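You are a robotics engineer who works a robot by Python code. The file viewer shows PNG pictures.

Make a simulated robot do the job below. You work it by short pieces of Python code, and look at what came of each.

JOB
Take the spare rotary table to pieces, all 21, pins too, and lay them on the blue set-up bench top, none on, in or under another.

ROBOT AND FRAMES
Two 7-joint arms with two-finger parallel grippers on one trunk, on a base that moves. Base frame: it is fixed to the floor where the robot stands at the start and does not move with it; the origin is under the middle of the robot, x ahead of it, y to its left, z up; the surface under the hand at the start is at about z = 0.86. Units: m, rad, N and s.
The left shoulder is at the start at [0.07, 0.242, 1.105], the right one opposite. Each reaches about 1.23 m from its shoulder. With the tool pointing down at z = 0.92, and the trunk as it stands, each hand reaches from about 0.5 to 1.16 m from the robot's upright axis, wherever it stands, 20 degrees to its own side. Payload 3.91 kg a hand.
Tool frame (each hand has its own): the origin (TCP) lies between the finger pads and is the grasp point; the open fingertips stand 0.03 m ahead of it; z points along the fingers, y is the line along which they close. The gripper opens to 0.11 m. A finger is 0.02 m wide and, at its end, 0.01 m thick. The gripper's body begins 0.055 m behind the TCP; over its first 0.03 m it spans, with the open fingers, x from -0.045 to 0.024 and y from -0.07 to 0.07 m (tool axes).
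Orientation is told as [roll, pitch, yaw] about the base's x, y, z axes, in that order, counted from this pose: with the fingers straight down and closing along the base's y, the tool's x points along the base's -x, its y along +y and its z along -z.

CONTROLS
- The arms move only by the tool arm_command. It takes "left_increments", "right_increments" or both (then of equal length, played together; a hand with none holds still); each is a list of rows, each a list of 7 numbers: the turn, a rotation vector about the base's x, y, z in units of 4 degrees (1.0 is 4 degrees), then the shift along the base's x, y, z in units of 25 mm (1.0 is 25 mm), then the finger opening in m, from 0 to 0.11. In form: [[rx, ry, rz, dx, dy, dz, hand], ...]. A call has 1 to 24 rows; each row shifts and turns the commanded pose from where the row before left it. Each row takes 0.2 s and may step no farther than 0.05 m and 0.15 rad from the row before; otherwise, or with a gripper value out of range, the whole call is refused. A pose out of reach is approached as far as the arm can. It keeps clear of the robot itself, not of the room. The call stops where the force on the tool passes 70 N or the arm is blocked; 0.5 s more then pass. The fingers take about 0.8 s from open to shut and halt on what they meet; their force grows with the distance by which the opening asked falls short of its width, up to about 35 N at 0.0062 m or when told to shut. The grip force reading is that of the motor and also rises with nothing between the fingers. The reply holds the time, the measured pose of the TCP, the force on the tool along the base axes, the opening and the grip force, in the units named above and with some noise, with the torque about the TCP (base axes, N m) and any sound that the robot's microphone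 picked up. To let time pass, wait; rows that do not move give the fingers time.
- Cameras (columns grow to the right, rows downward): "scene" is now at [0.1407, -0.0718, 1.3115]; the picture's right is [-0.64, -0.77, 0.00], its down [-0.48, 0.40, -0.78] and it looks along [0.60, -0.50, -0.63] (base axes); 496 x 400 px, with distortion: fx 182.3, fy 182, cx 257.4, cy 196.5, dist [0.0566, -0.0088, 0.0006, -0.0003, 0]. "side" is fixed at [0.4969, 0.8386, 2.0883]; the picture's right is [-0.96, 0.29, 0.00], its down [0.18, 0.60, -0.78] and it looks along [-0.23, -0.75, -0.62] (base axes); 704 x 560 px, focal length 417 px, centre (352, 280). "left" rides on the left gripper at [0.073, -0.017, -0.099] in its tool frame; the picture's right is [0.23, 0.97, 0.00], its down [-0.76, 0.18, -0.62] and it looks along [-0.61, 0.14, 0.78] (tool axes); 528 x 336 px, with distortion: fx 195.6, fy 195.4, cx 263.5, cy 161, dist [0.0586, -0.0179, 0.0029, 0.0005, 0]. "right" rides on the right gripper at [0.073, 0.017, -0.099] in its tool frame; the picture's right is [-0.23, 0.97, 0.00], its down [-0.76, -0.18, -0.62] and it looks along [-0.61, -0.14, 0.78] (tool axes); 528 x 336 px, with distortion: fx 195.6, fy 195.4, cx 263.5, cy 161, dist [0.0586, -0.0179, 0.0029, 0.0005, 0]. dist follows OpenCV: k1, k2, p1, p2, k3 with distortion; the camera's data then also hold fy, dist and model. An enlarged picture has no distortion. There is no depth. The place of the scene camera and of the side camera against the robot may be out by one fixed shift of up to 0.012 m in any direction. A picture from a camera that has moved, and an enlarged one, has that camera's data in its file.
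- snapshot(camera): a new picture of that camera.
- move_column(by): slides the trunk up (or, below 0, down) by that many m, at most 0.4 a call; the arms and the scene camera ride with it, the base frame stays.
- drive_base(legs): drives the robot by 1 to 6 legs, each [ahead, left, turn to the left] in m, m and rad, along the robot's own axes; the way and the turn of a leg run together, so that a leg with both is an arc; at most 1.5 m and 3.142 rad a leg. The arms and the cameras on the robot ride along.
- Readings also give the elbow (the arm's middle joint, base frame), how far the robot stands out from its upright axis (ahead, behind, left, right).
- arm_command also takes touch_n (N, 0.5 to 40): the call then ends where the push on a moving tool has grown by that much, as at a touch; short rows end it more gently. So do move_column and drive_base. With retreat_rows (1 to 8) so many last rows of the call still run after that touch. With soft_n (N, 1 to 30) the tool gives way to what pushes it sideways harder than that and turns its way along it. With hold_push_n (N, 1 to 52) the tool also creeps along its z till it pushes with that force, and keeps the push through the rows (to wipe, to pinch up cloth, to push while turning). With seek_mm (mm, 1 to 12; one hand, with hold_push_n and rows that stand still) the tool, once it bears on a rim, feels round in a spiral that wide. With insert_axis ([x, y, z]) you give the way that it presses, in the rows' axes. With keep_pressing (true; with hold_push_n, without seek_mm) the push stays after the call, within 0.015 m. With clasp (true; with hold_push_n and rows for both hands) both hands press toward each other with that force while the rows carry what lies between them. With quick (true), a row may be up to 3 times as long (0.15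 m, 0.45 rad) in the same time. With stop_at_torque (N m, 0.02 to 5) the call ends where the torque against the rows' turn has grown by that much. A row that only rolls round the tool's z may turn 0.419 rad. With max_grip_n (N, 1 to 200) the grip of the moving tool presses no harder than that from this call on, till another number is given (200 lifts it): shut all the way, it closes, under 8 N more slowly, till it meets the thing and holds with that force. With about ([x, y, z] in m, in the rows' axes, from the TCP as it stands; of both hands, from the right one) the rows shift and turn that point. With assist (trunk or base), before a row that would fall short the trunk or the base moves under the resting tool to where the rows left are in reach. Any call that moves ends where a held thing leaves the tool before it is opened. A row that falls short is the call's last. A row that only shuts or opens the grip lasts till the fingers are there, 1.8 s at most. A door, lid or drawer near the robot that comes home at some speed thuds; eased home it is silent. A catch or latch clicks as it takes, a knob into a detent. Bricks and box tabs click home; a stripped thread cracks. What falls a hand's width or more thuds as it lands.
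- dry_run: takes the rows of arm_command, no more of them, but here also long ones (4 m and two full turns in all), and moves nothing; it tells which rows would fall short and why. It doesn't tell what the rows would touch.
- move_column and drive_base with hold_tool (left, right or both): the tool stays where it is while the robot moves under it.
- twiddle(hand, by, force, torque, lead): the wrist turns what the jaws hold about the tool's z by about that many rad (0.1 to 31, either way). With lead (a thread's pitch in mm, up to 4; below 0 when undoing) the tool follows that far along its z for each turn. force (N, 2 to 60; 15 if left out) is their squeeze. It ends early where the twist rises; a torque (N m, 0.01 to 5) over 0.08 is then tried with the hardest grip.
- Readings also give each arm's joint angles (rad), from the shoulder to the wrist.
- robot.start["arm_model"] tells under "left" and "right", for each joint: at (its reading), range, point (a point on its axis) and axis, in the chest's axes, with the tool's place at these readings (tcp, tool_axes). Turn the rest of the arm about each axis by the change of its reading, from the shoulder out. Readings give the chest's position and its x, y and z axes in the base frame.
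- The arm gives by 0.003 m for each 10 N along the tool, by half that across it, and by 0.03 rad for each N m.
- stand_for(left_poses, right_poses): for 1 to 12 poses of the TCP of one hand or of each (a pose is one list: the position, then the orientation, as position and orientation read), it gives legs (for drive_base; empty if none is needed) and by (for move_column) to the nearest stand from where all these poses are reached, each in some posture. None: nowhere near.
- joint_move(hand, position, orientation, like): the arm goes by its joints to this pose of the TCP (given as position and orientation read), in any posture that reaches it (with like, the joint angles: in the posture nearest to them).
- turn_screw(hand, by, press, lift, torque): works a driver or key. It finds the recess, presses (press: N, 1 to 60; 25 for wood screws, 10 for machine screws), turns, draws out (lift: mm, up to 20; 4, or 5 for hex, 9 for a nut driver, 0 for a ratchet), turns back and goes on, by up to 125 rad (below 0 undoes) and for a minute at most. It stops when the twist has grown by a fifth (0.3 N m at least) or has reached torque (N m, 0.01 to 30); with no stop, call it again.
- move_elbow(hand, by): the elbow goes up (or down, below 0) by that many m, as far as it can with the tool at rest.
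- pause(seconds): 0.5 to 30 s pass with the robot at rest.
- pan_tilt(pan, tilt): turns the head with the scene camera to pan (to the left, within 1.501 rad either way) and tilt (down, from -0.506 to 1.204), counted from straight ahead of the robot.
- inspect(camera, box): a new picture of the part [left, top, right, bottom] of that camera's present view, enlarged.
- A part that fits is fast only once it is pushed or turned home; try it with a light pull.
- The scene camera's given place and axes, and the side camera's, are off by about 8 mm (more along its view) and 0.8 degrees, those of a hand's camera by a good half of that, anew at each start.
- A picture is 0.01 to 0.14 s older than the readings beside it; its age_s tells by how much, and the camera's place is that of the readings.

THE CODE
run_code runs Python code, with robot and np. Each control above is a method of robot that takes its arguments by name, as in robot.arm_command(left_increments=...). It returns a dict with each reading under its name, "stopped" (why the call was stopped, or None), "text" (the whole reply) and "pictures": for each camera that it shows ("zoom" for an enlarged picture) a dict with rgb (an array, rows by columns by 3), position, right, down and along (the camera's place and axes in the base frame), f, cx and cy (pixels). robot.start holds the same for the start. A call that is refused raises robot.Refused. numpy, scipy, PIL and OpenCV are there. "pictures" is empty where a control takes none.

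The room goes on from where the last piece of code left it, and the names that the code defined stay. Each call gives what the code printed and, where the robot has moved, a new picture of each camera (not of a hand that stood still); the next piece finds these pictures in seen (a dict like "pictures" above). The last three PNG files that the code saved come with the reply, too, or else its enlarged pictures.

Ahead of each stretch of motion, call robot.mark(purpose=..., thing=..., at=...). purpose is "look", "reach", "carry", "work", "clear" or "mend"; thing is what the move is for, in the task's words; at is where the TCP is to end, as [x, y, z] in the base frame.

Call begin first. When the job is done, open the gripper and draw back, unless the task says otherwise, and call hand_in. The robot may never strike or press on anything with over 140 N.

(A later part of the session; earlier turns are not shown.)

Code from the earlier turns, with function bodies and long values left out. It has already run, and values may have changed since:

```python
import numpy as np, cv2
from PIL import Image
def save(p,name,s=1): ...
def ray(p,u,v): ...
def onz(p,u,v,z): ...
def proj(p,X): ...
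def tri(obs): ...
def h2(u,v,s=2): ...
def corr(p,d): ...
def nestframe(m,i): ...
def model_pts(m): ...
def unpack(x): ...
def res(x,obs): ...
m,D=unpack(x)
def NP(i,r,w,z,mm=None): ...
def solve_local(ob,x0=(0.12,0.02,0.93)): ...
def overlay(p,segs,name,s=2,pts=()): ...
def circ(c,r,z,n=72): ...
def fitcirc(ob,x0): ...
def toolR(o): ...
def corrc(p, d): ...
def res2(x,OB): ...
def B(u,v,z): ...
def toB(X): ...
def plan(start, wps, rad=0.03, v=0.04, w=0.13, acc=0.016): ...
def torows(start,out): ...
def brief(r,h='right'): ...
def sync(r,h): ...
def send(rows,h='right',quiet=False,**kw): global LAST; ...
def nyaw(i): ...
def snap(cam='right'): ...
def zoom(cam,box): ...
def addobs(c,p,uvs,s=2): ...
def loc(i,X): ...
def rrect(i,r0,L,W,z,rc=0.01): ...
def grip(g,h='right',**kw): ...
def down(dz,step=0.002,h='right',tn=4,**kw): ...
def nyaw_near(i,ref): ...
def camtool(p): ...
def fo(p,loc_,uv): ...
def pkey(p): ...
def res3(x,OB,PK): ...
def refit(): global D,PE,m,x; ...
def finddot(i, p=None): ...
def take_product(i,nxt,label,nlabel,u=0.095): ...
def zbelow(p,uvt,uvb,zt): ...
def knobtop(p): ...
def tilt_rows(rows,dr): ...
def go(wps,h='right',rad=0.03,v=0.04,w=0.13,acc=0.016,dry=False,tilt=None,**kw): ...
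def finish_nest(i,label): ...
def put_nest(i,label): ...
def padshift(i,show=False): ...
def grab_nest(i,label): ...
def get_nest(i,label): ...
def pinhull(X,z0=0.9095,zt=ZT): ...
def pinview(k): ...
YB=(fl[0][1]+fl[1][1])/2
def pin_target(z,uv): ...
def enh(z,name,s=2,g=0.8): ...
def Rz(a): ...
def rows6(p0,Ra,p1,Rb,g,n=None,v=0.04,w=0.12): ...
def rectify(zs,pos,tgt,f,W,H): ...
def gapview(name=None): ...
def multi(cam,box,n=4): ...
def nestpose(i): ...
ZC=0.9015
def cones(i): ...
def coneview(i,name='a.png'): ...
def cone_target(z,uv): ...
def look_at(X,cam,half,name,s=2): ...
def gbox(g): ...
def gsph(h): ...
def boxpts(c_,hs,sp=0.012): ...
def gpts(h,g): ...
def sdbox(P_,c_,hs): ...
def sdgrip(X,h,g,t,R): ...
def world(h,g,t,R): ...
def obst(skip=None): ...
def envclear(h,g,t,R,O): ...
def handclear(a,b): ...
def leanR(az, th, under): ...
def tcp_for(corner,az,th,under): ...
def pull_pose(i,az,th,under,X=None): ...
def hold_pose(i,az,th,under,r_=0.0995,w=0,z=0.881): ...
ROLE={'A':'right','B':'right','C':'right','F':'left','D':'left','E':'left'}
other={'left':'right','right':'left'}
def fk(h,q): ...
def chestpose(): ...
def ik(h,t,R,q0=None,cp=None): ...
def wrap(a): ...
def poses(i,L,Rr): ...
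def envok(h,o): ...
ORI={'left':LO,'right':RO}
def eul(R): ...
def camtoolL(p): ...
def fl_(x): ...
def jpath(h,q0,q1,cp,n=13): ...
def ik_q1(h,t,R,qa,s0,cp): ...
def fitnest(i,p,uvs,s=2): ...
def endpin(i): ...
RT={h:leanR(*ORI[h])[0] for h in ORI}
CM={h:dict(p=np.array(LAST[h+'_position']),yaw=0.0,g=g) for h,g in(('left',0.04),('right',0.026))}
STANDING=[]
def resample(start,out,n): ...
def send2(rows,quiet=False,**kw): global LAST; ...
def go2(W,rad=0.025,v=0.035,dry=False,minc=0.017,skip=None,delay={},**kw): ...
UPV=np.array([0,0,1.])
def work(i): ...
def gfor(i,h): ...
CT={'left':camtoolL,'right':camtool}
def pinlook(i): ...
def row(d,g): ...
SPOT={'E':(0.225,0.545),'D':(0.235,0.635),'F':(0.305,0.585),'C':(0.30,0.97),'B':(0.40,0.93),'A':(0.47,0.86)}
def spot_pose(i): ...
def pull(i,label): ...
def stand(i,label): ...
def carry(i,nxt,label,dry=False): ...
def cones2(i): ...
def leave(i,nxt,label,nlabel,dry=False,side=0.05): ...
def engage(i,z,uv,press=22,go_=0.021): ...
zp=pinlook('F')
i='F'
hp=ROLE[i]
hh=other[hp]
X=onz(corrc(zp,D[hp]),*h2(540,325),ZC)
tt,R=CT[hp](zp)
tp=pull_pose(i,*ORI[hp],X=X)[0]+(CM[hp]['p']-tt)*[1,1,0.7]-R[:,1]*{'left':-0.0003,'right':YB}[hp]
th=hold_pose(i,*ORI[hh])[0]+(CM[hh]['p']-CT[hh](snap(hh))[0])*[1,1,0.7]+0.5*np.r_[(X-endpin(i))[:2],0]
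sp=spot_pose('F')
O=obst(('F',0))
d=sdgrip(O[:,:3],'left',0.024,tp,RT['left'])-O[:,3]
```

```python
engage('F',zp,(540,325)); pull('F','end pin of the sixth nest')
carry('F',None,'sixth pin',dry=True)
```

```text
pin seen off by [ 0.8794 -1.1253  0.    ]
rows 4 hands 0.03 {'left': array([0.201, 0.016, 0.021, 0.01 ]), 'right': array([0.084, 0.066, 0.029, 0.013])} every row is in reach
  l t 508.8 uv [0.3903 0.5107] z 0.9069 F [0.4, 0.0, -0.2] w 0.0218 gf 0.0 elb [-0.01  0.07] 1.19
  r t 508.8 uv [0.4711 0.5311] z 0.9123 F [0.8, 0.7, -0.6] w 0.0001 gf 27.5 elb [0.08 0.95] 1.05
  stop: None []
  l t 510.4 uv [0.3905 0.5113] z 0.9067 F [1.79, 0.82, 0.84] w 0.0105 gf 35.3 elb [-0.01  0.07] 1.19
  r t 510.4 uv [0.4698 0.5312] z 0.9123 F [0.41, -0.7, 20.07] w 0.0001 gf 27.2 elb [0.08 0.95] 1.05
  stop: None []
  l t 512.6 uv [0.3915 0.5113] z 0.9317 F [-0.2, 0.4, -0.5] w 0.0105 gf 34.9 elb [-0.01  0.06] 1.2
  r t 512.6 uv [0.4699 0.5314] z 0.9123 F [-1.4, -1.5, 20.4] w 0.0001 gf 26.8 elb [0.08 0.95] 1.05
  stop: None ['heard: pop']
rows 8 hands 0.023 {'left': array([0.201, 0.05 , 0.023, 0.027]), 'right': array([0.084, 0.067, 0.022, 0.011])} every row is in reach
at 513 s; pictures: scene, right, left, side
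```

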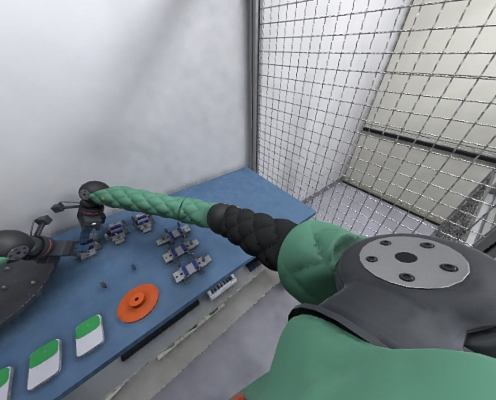

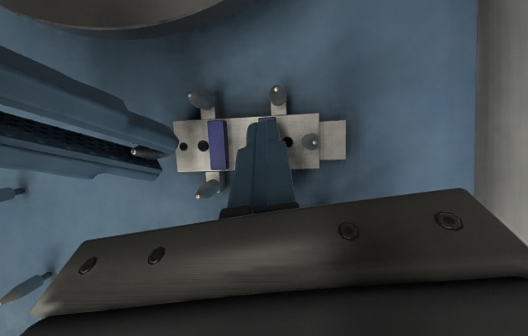

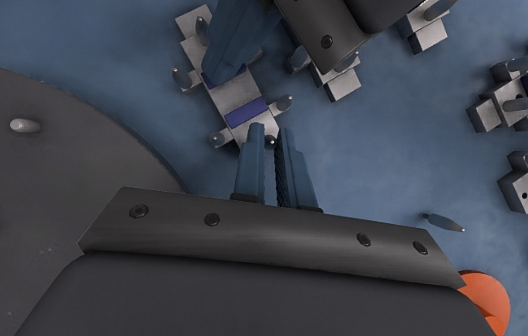

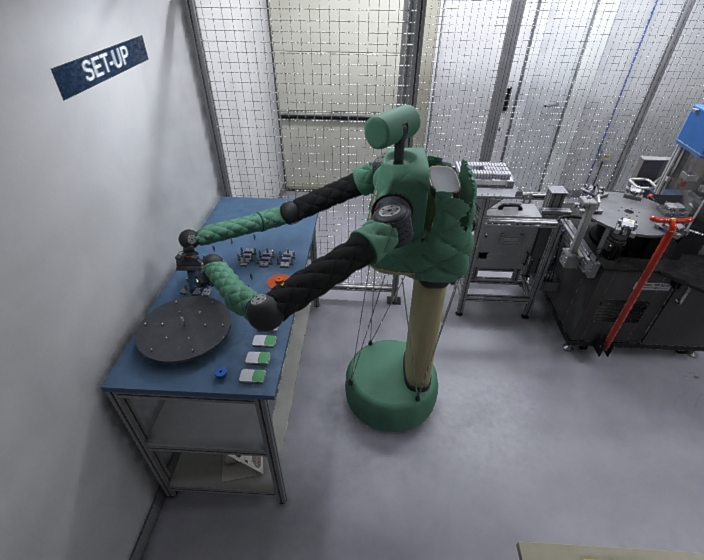

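```python
tp=spot_pose('F');tp[2]=0.9085;p=CM['left']['p'];q=CM['right']['p']
endR=B(0.38,0.80,1.08)
W={'left':[(np.r_[p[:2],0.966],0.0),(np.r_[tp[:2],0.962],0.0),(tp,0.0)],
   'right':[(np.r_[q[:2],0.985],0.0),(B(0.46,0.66,1.04),0.03),(endR,0.07)]}
go2(W,rad=[0.018,0.02],dry=True,skip=('F',0))
```

```text
rows 13 hands 0.033 {'left': array([0.201, 0.046, 0.023, 0.027]), 'right': array([0.084, 0.067, 0.029, 0.013])} every row is in reach
at 513 s; pictures: scene, side
```

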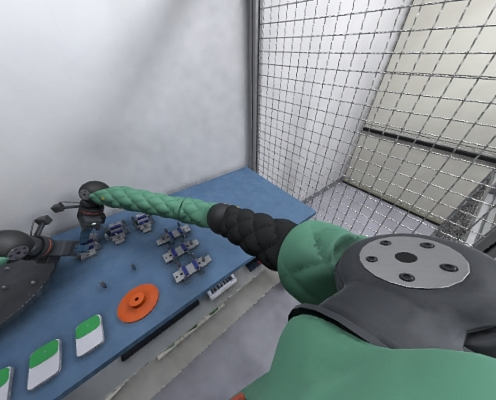

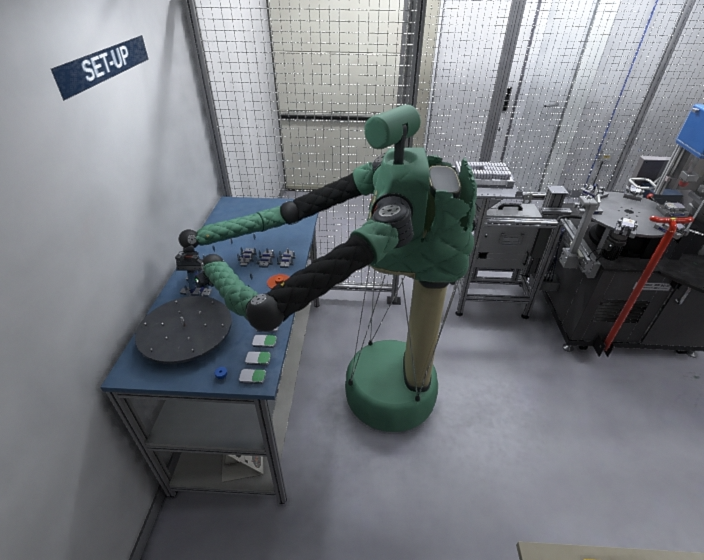

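```python
robot.mark(purpose='carry',thing='sixth pin',at=list(map(float,tp)))
r=go2(W,rad=[0.018,0.02],skip=('F',0)); assert not r['stopped']
stand('F','sixth pin')
p=CM['left']['p']
WL={'left':[(np.r_[p[:2],0.944],0.024),(np.r_[p[:2],0.975],0.024),(B(0.22,0.50,1.08),0.07)]}
go2(WL,rad=[0.005,0.02],dry=True)
```

```text
rows 13 hands 0.033 {'left': array([0.201, 0.046, 0.023, 0.027]), 'right': array([0.084, 0.067, 0.029, 0.013])} every row is in reach
  l t 516.8 uv [0.2959 0.5781] z 0.9075 F [-0.9, 0.6, -0.8] w 0.0105 gf 35.2 elb [-0.02  0.07] 1.18
  r t 516.8 uv [0.3783 0.8002] z 1.0824 F [-0.2, 0.5, -0.2] w 0.0696 gf 0.1 elb [0.01 1.19] 1.07
  stop: None []
  l t 518.6 uv [0.297  0.5764] z 0.9034 F [0.1, -0.3, 0.0] w 0.0105 gf 35.0 elb [-0.02  0.07] 1.17
  r t 518.6 uv [0.3785 0.8001] z 1.0822 F [-0.1, -0.2, 0.0] w 0.0696 gf 0.0 elb [0.01 1.19] 1.07
  stop: stopped in row 7 (left hand): the force on the tool changed by as much as was asked; the commanded pose now lies on the row's line, as far along as the tool got []
drop from grip height -0.0032999999999999696
rows 9 hands 0.19 {'left': array([0.295, 0.062, 0.027, 0.032])} every row is in reach
at 519 s; pictures: scene, right, left, side, c.png
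```

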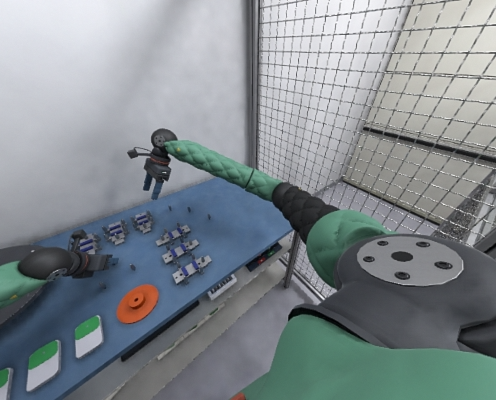

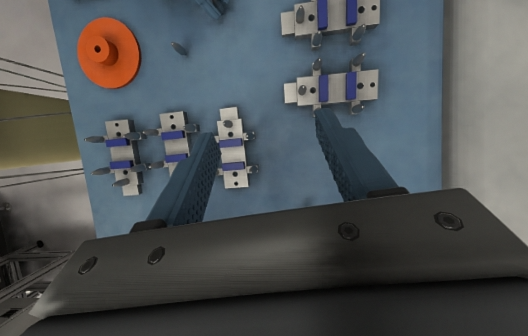

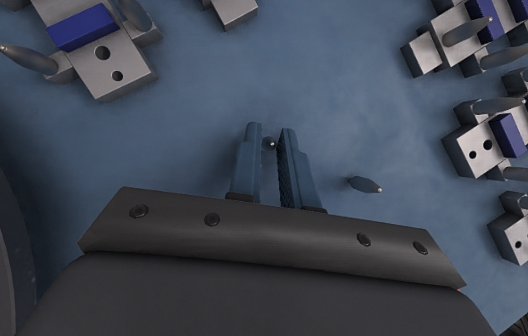

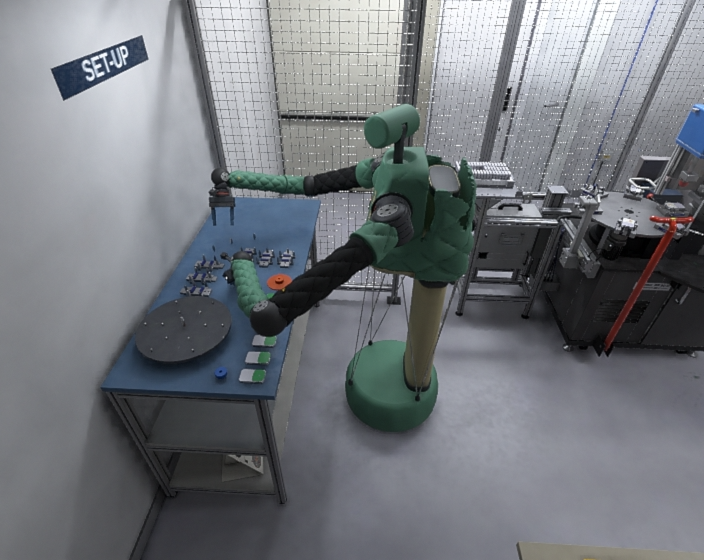

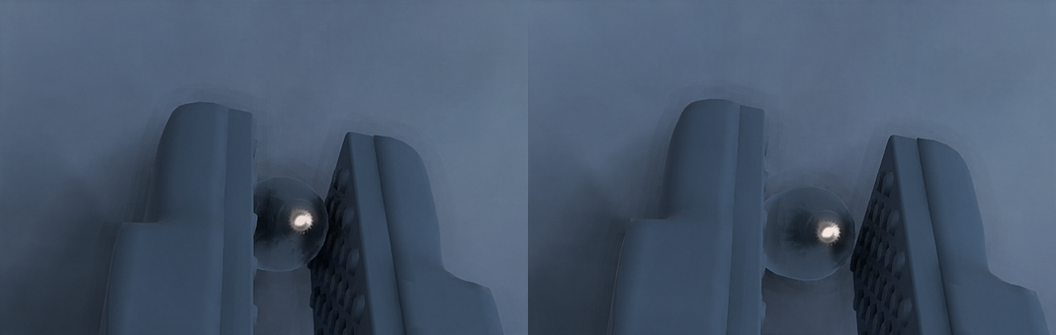

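```python
endL=B(0.22,0.48,1.10)
robot.mark(purpose='clear',thing='sixth pin',at=list(map(float,endL)))
r=send2({'left':[row([0,0,0],0.024)]},quiet=True)
p=CM['left']['p']
r=go2({'left':[(np.r_[p[:2],0.944],0.024),(np.r_[p[:2],0.975],0.024),(endL,0.07)]},rad=[0.005,0.02])
STANDING.append(B(*SPOT['F'],0))
print(r['text'][-600:])
```

```text
rows 9 hands 0.19 {'left': array([0.295, 0.063, 0.028, 0.033])} every row is in reach
  l t 523.2 uv [0.2181 0.4805] z 1.1 F [-0.3, -0.1, -0.3] w 0.0705 gf 0.0 elb [-0.11 -0.03] 1.28
  r t 523.2 uv [0.3792 0.7993] z 1.0825 F [-0.8, 0.6, 0.5] w 0.0696 gf 0.1 elb [0.01 1.19] 1.08
  stop: None []
552, -1.829]
right_force: [-0.8, 0.6, 0.5]
right_wrist_torque: [0.03, -0.02, 0.0]
right_gripper_width: 0.0696
right_grip_force: 0.1
right_joint angles: [0.991, 0.595, -0.796, 1.609, -1.635, 1.604, -0.84]
right_elbow: [0.0876, -1.1947, 1.0809]
left joints allow a turn about the tool's z of: [3.84, -2.618]
trunk travel left (down, up): [-0.752, 0.188]
robot x, y, heading: [-0.1858, -0.535, -0.34]
stands out: [0.912, 0.27, 0.777, 0.623]
chest position: [-0.1676, -0.543, 1.3088]
chest axes: [[0.9418, -0.336, -0.0095], [0.336, 0.9419, -0.001], [0.0093, -0.0023, 1.0]]
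head pan, tilt: [-0.689, 0.668]
at 523 s; pictures: scene, left, side
```

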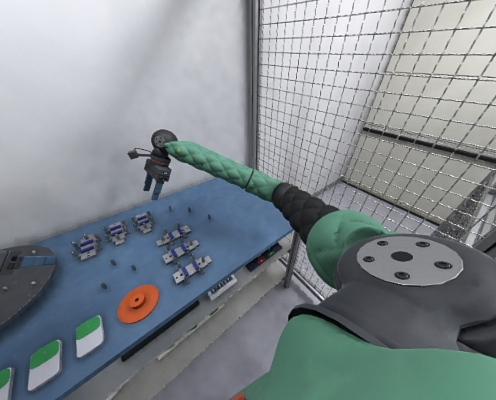

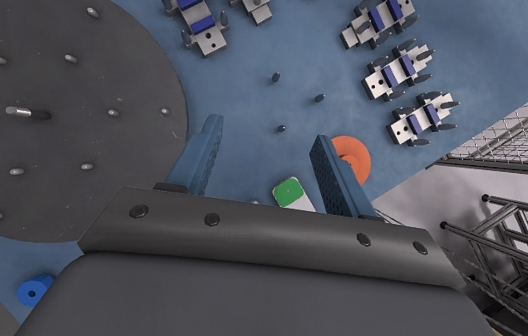

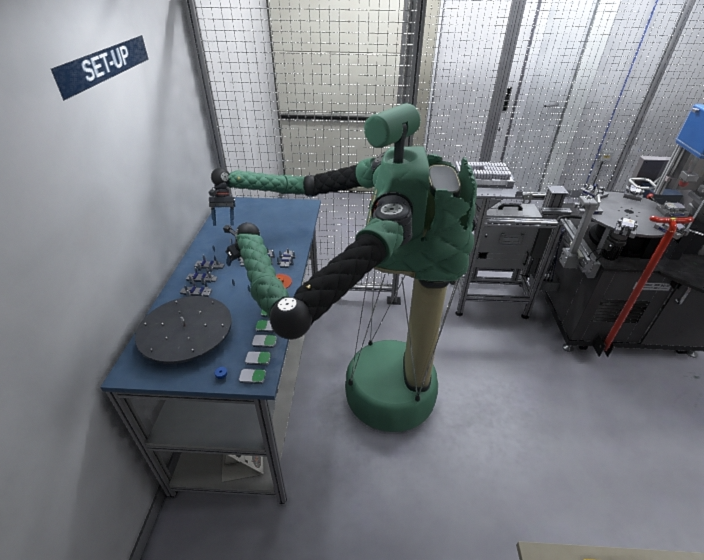

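```python
def sv(z,name,k=2):
    im=Image.fromarray(np.asarray(z['rgb']).astype(np.uint8));im.resize((int(im.width*k),int(im.height*k)),Image.LANCZOS).save(name)
sv(zoom('scene',[55,180,235,325]),'a.png',2.2)
sv(zoom('side',[100,215,320,395]),'b.png',1.6)
sv(zoom('right',[70,0,400,210]),'c.png',2)
```

```text
at 523 s; pictures: a.png, b.png, c.png
```

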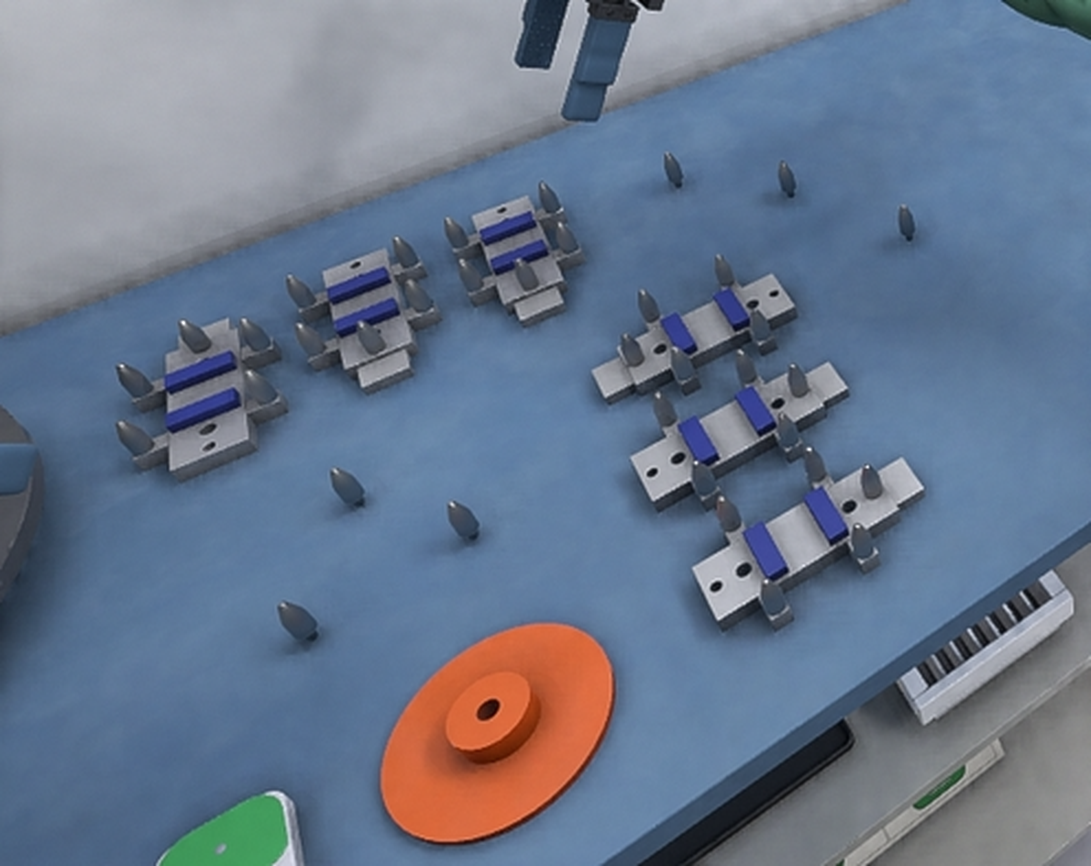

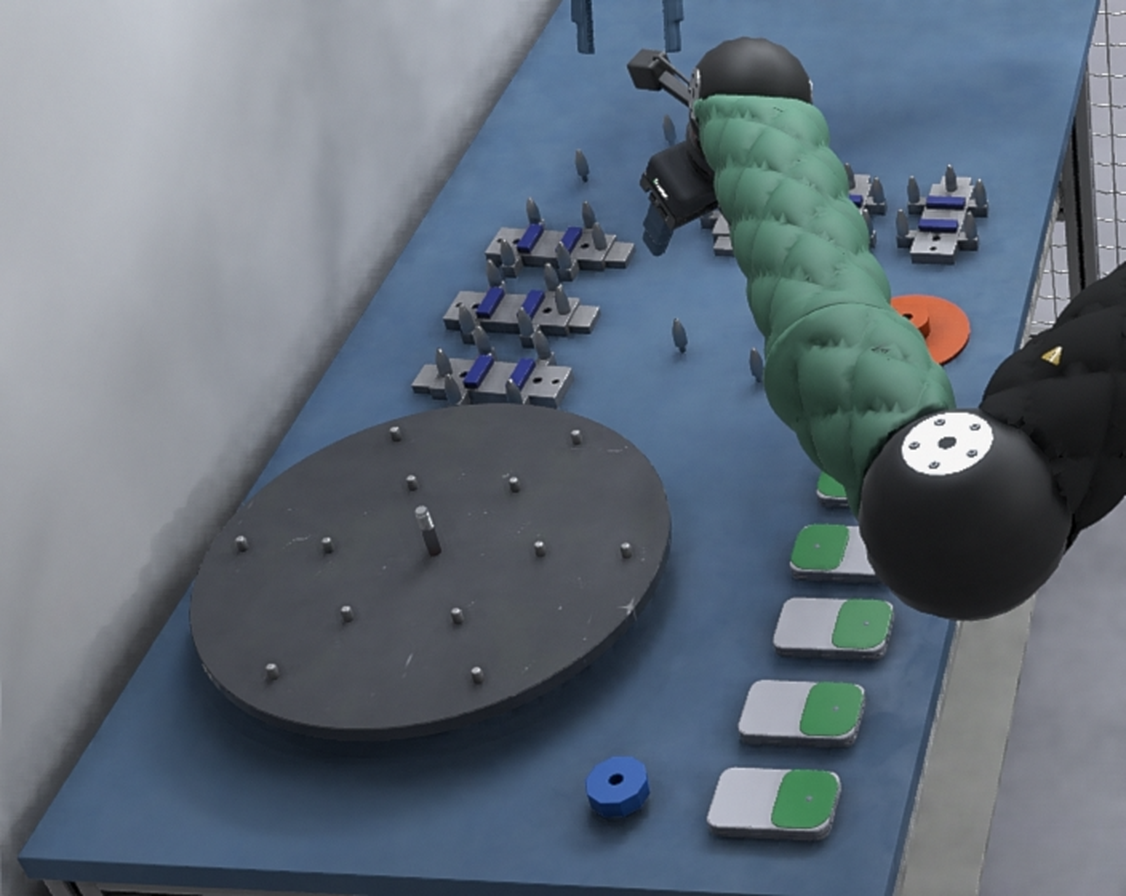

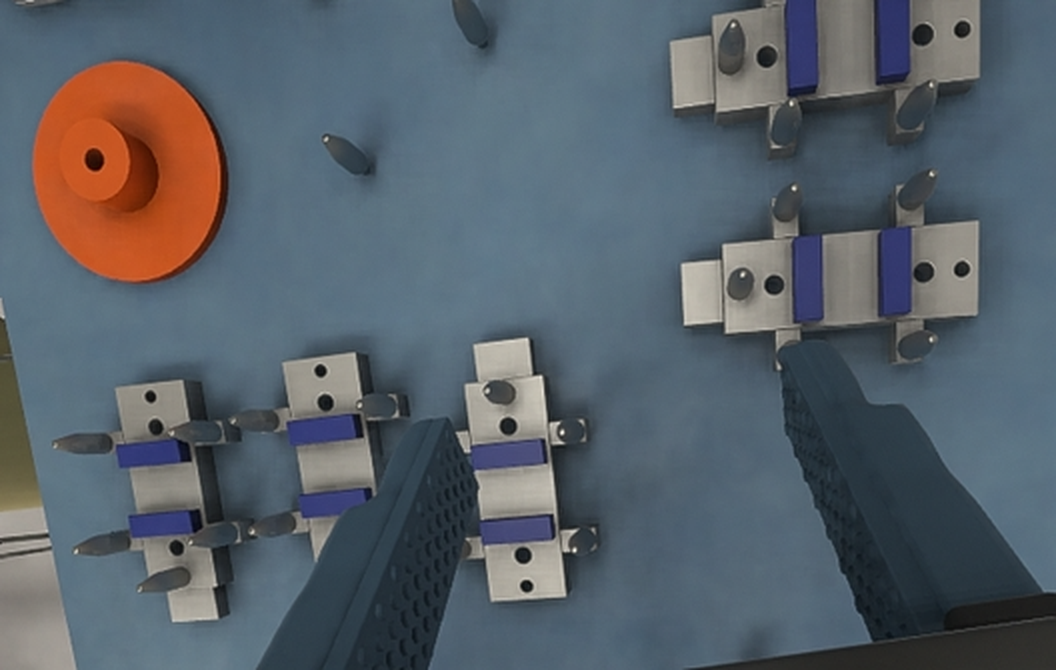

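Request:
hand_in()

```text
Handed in.
```

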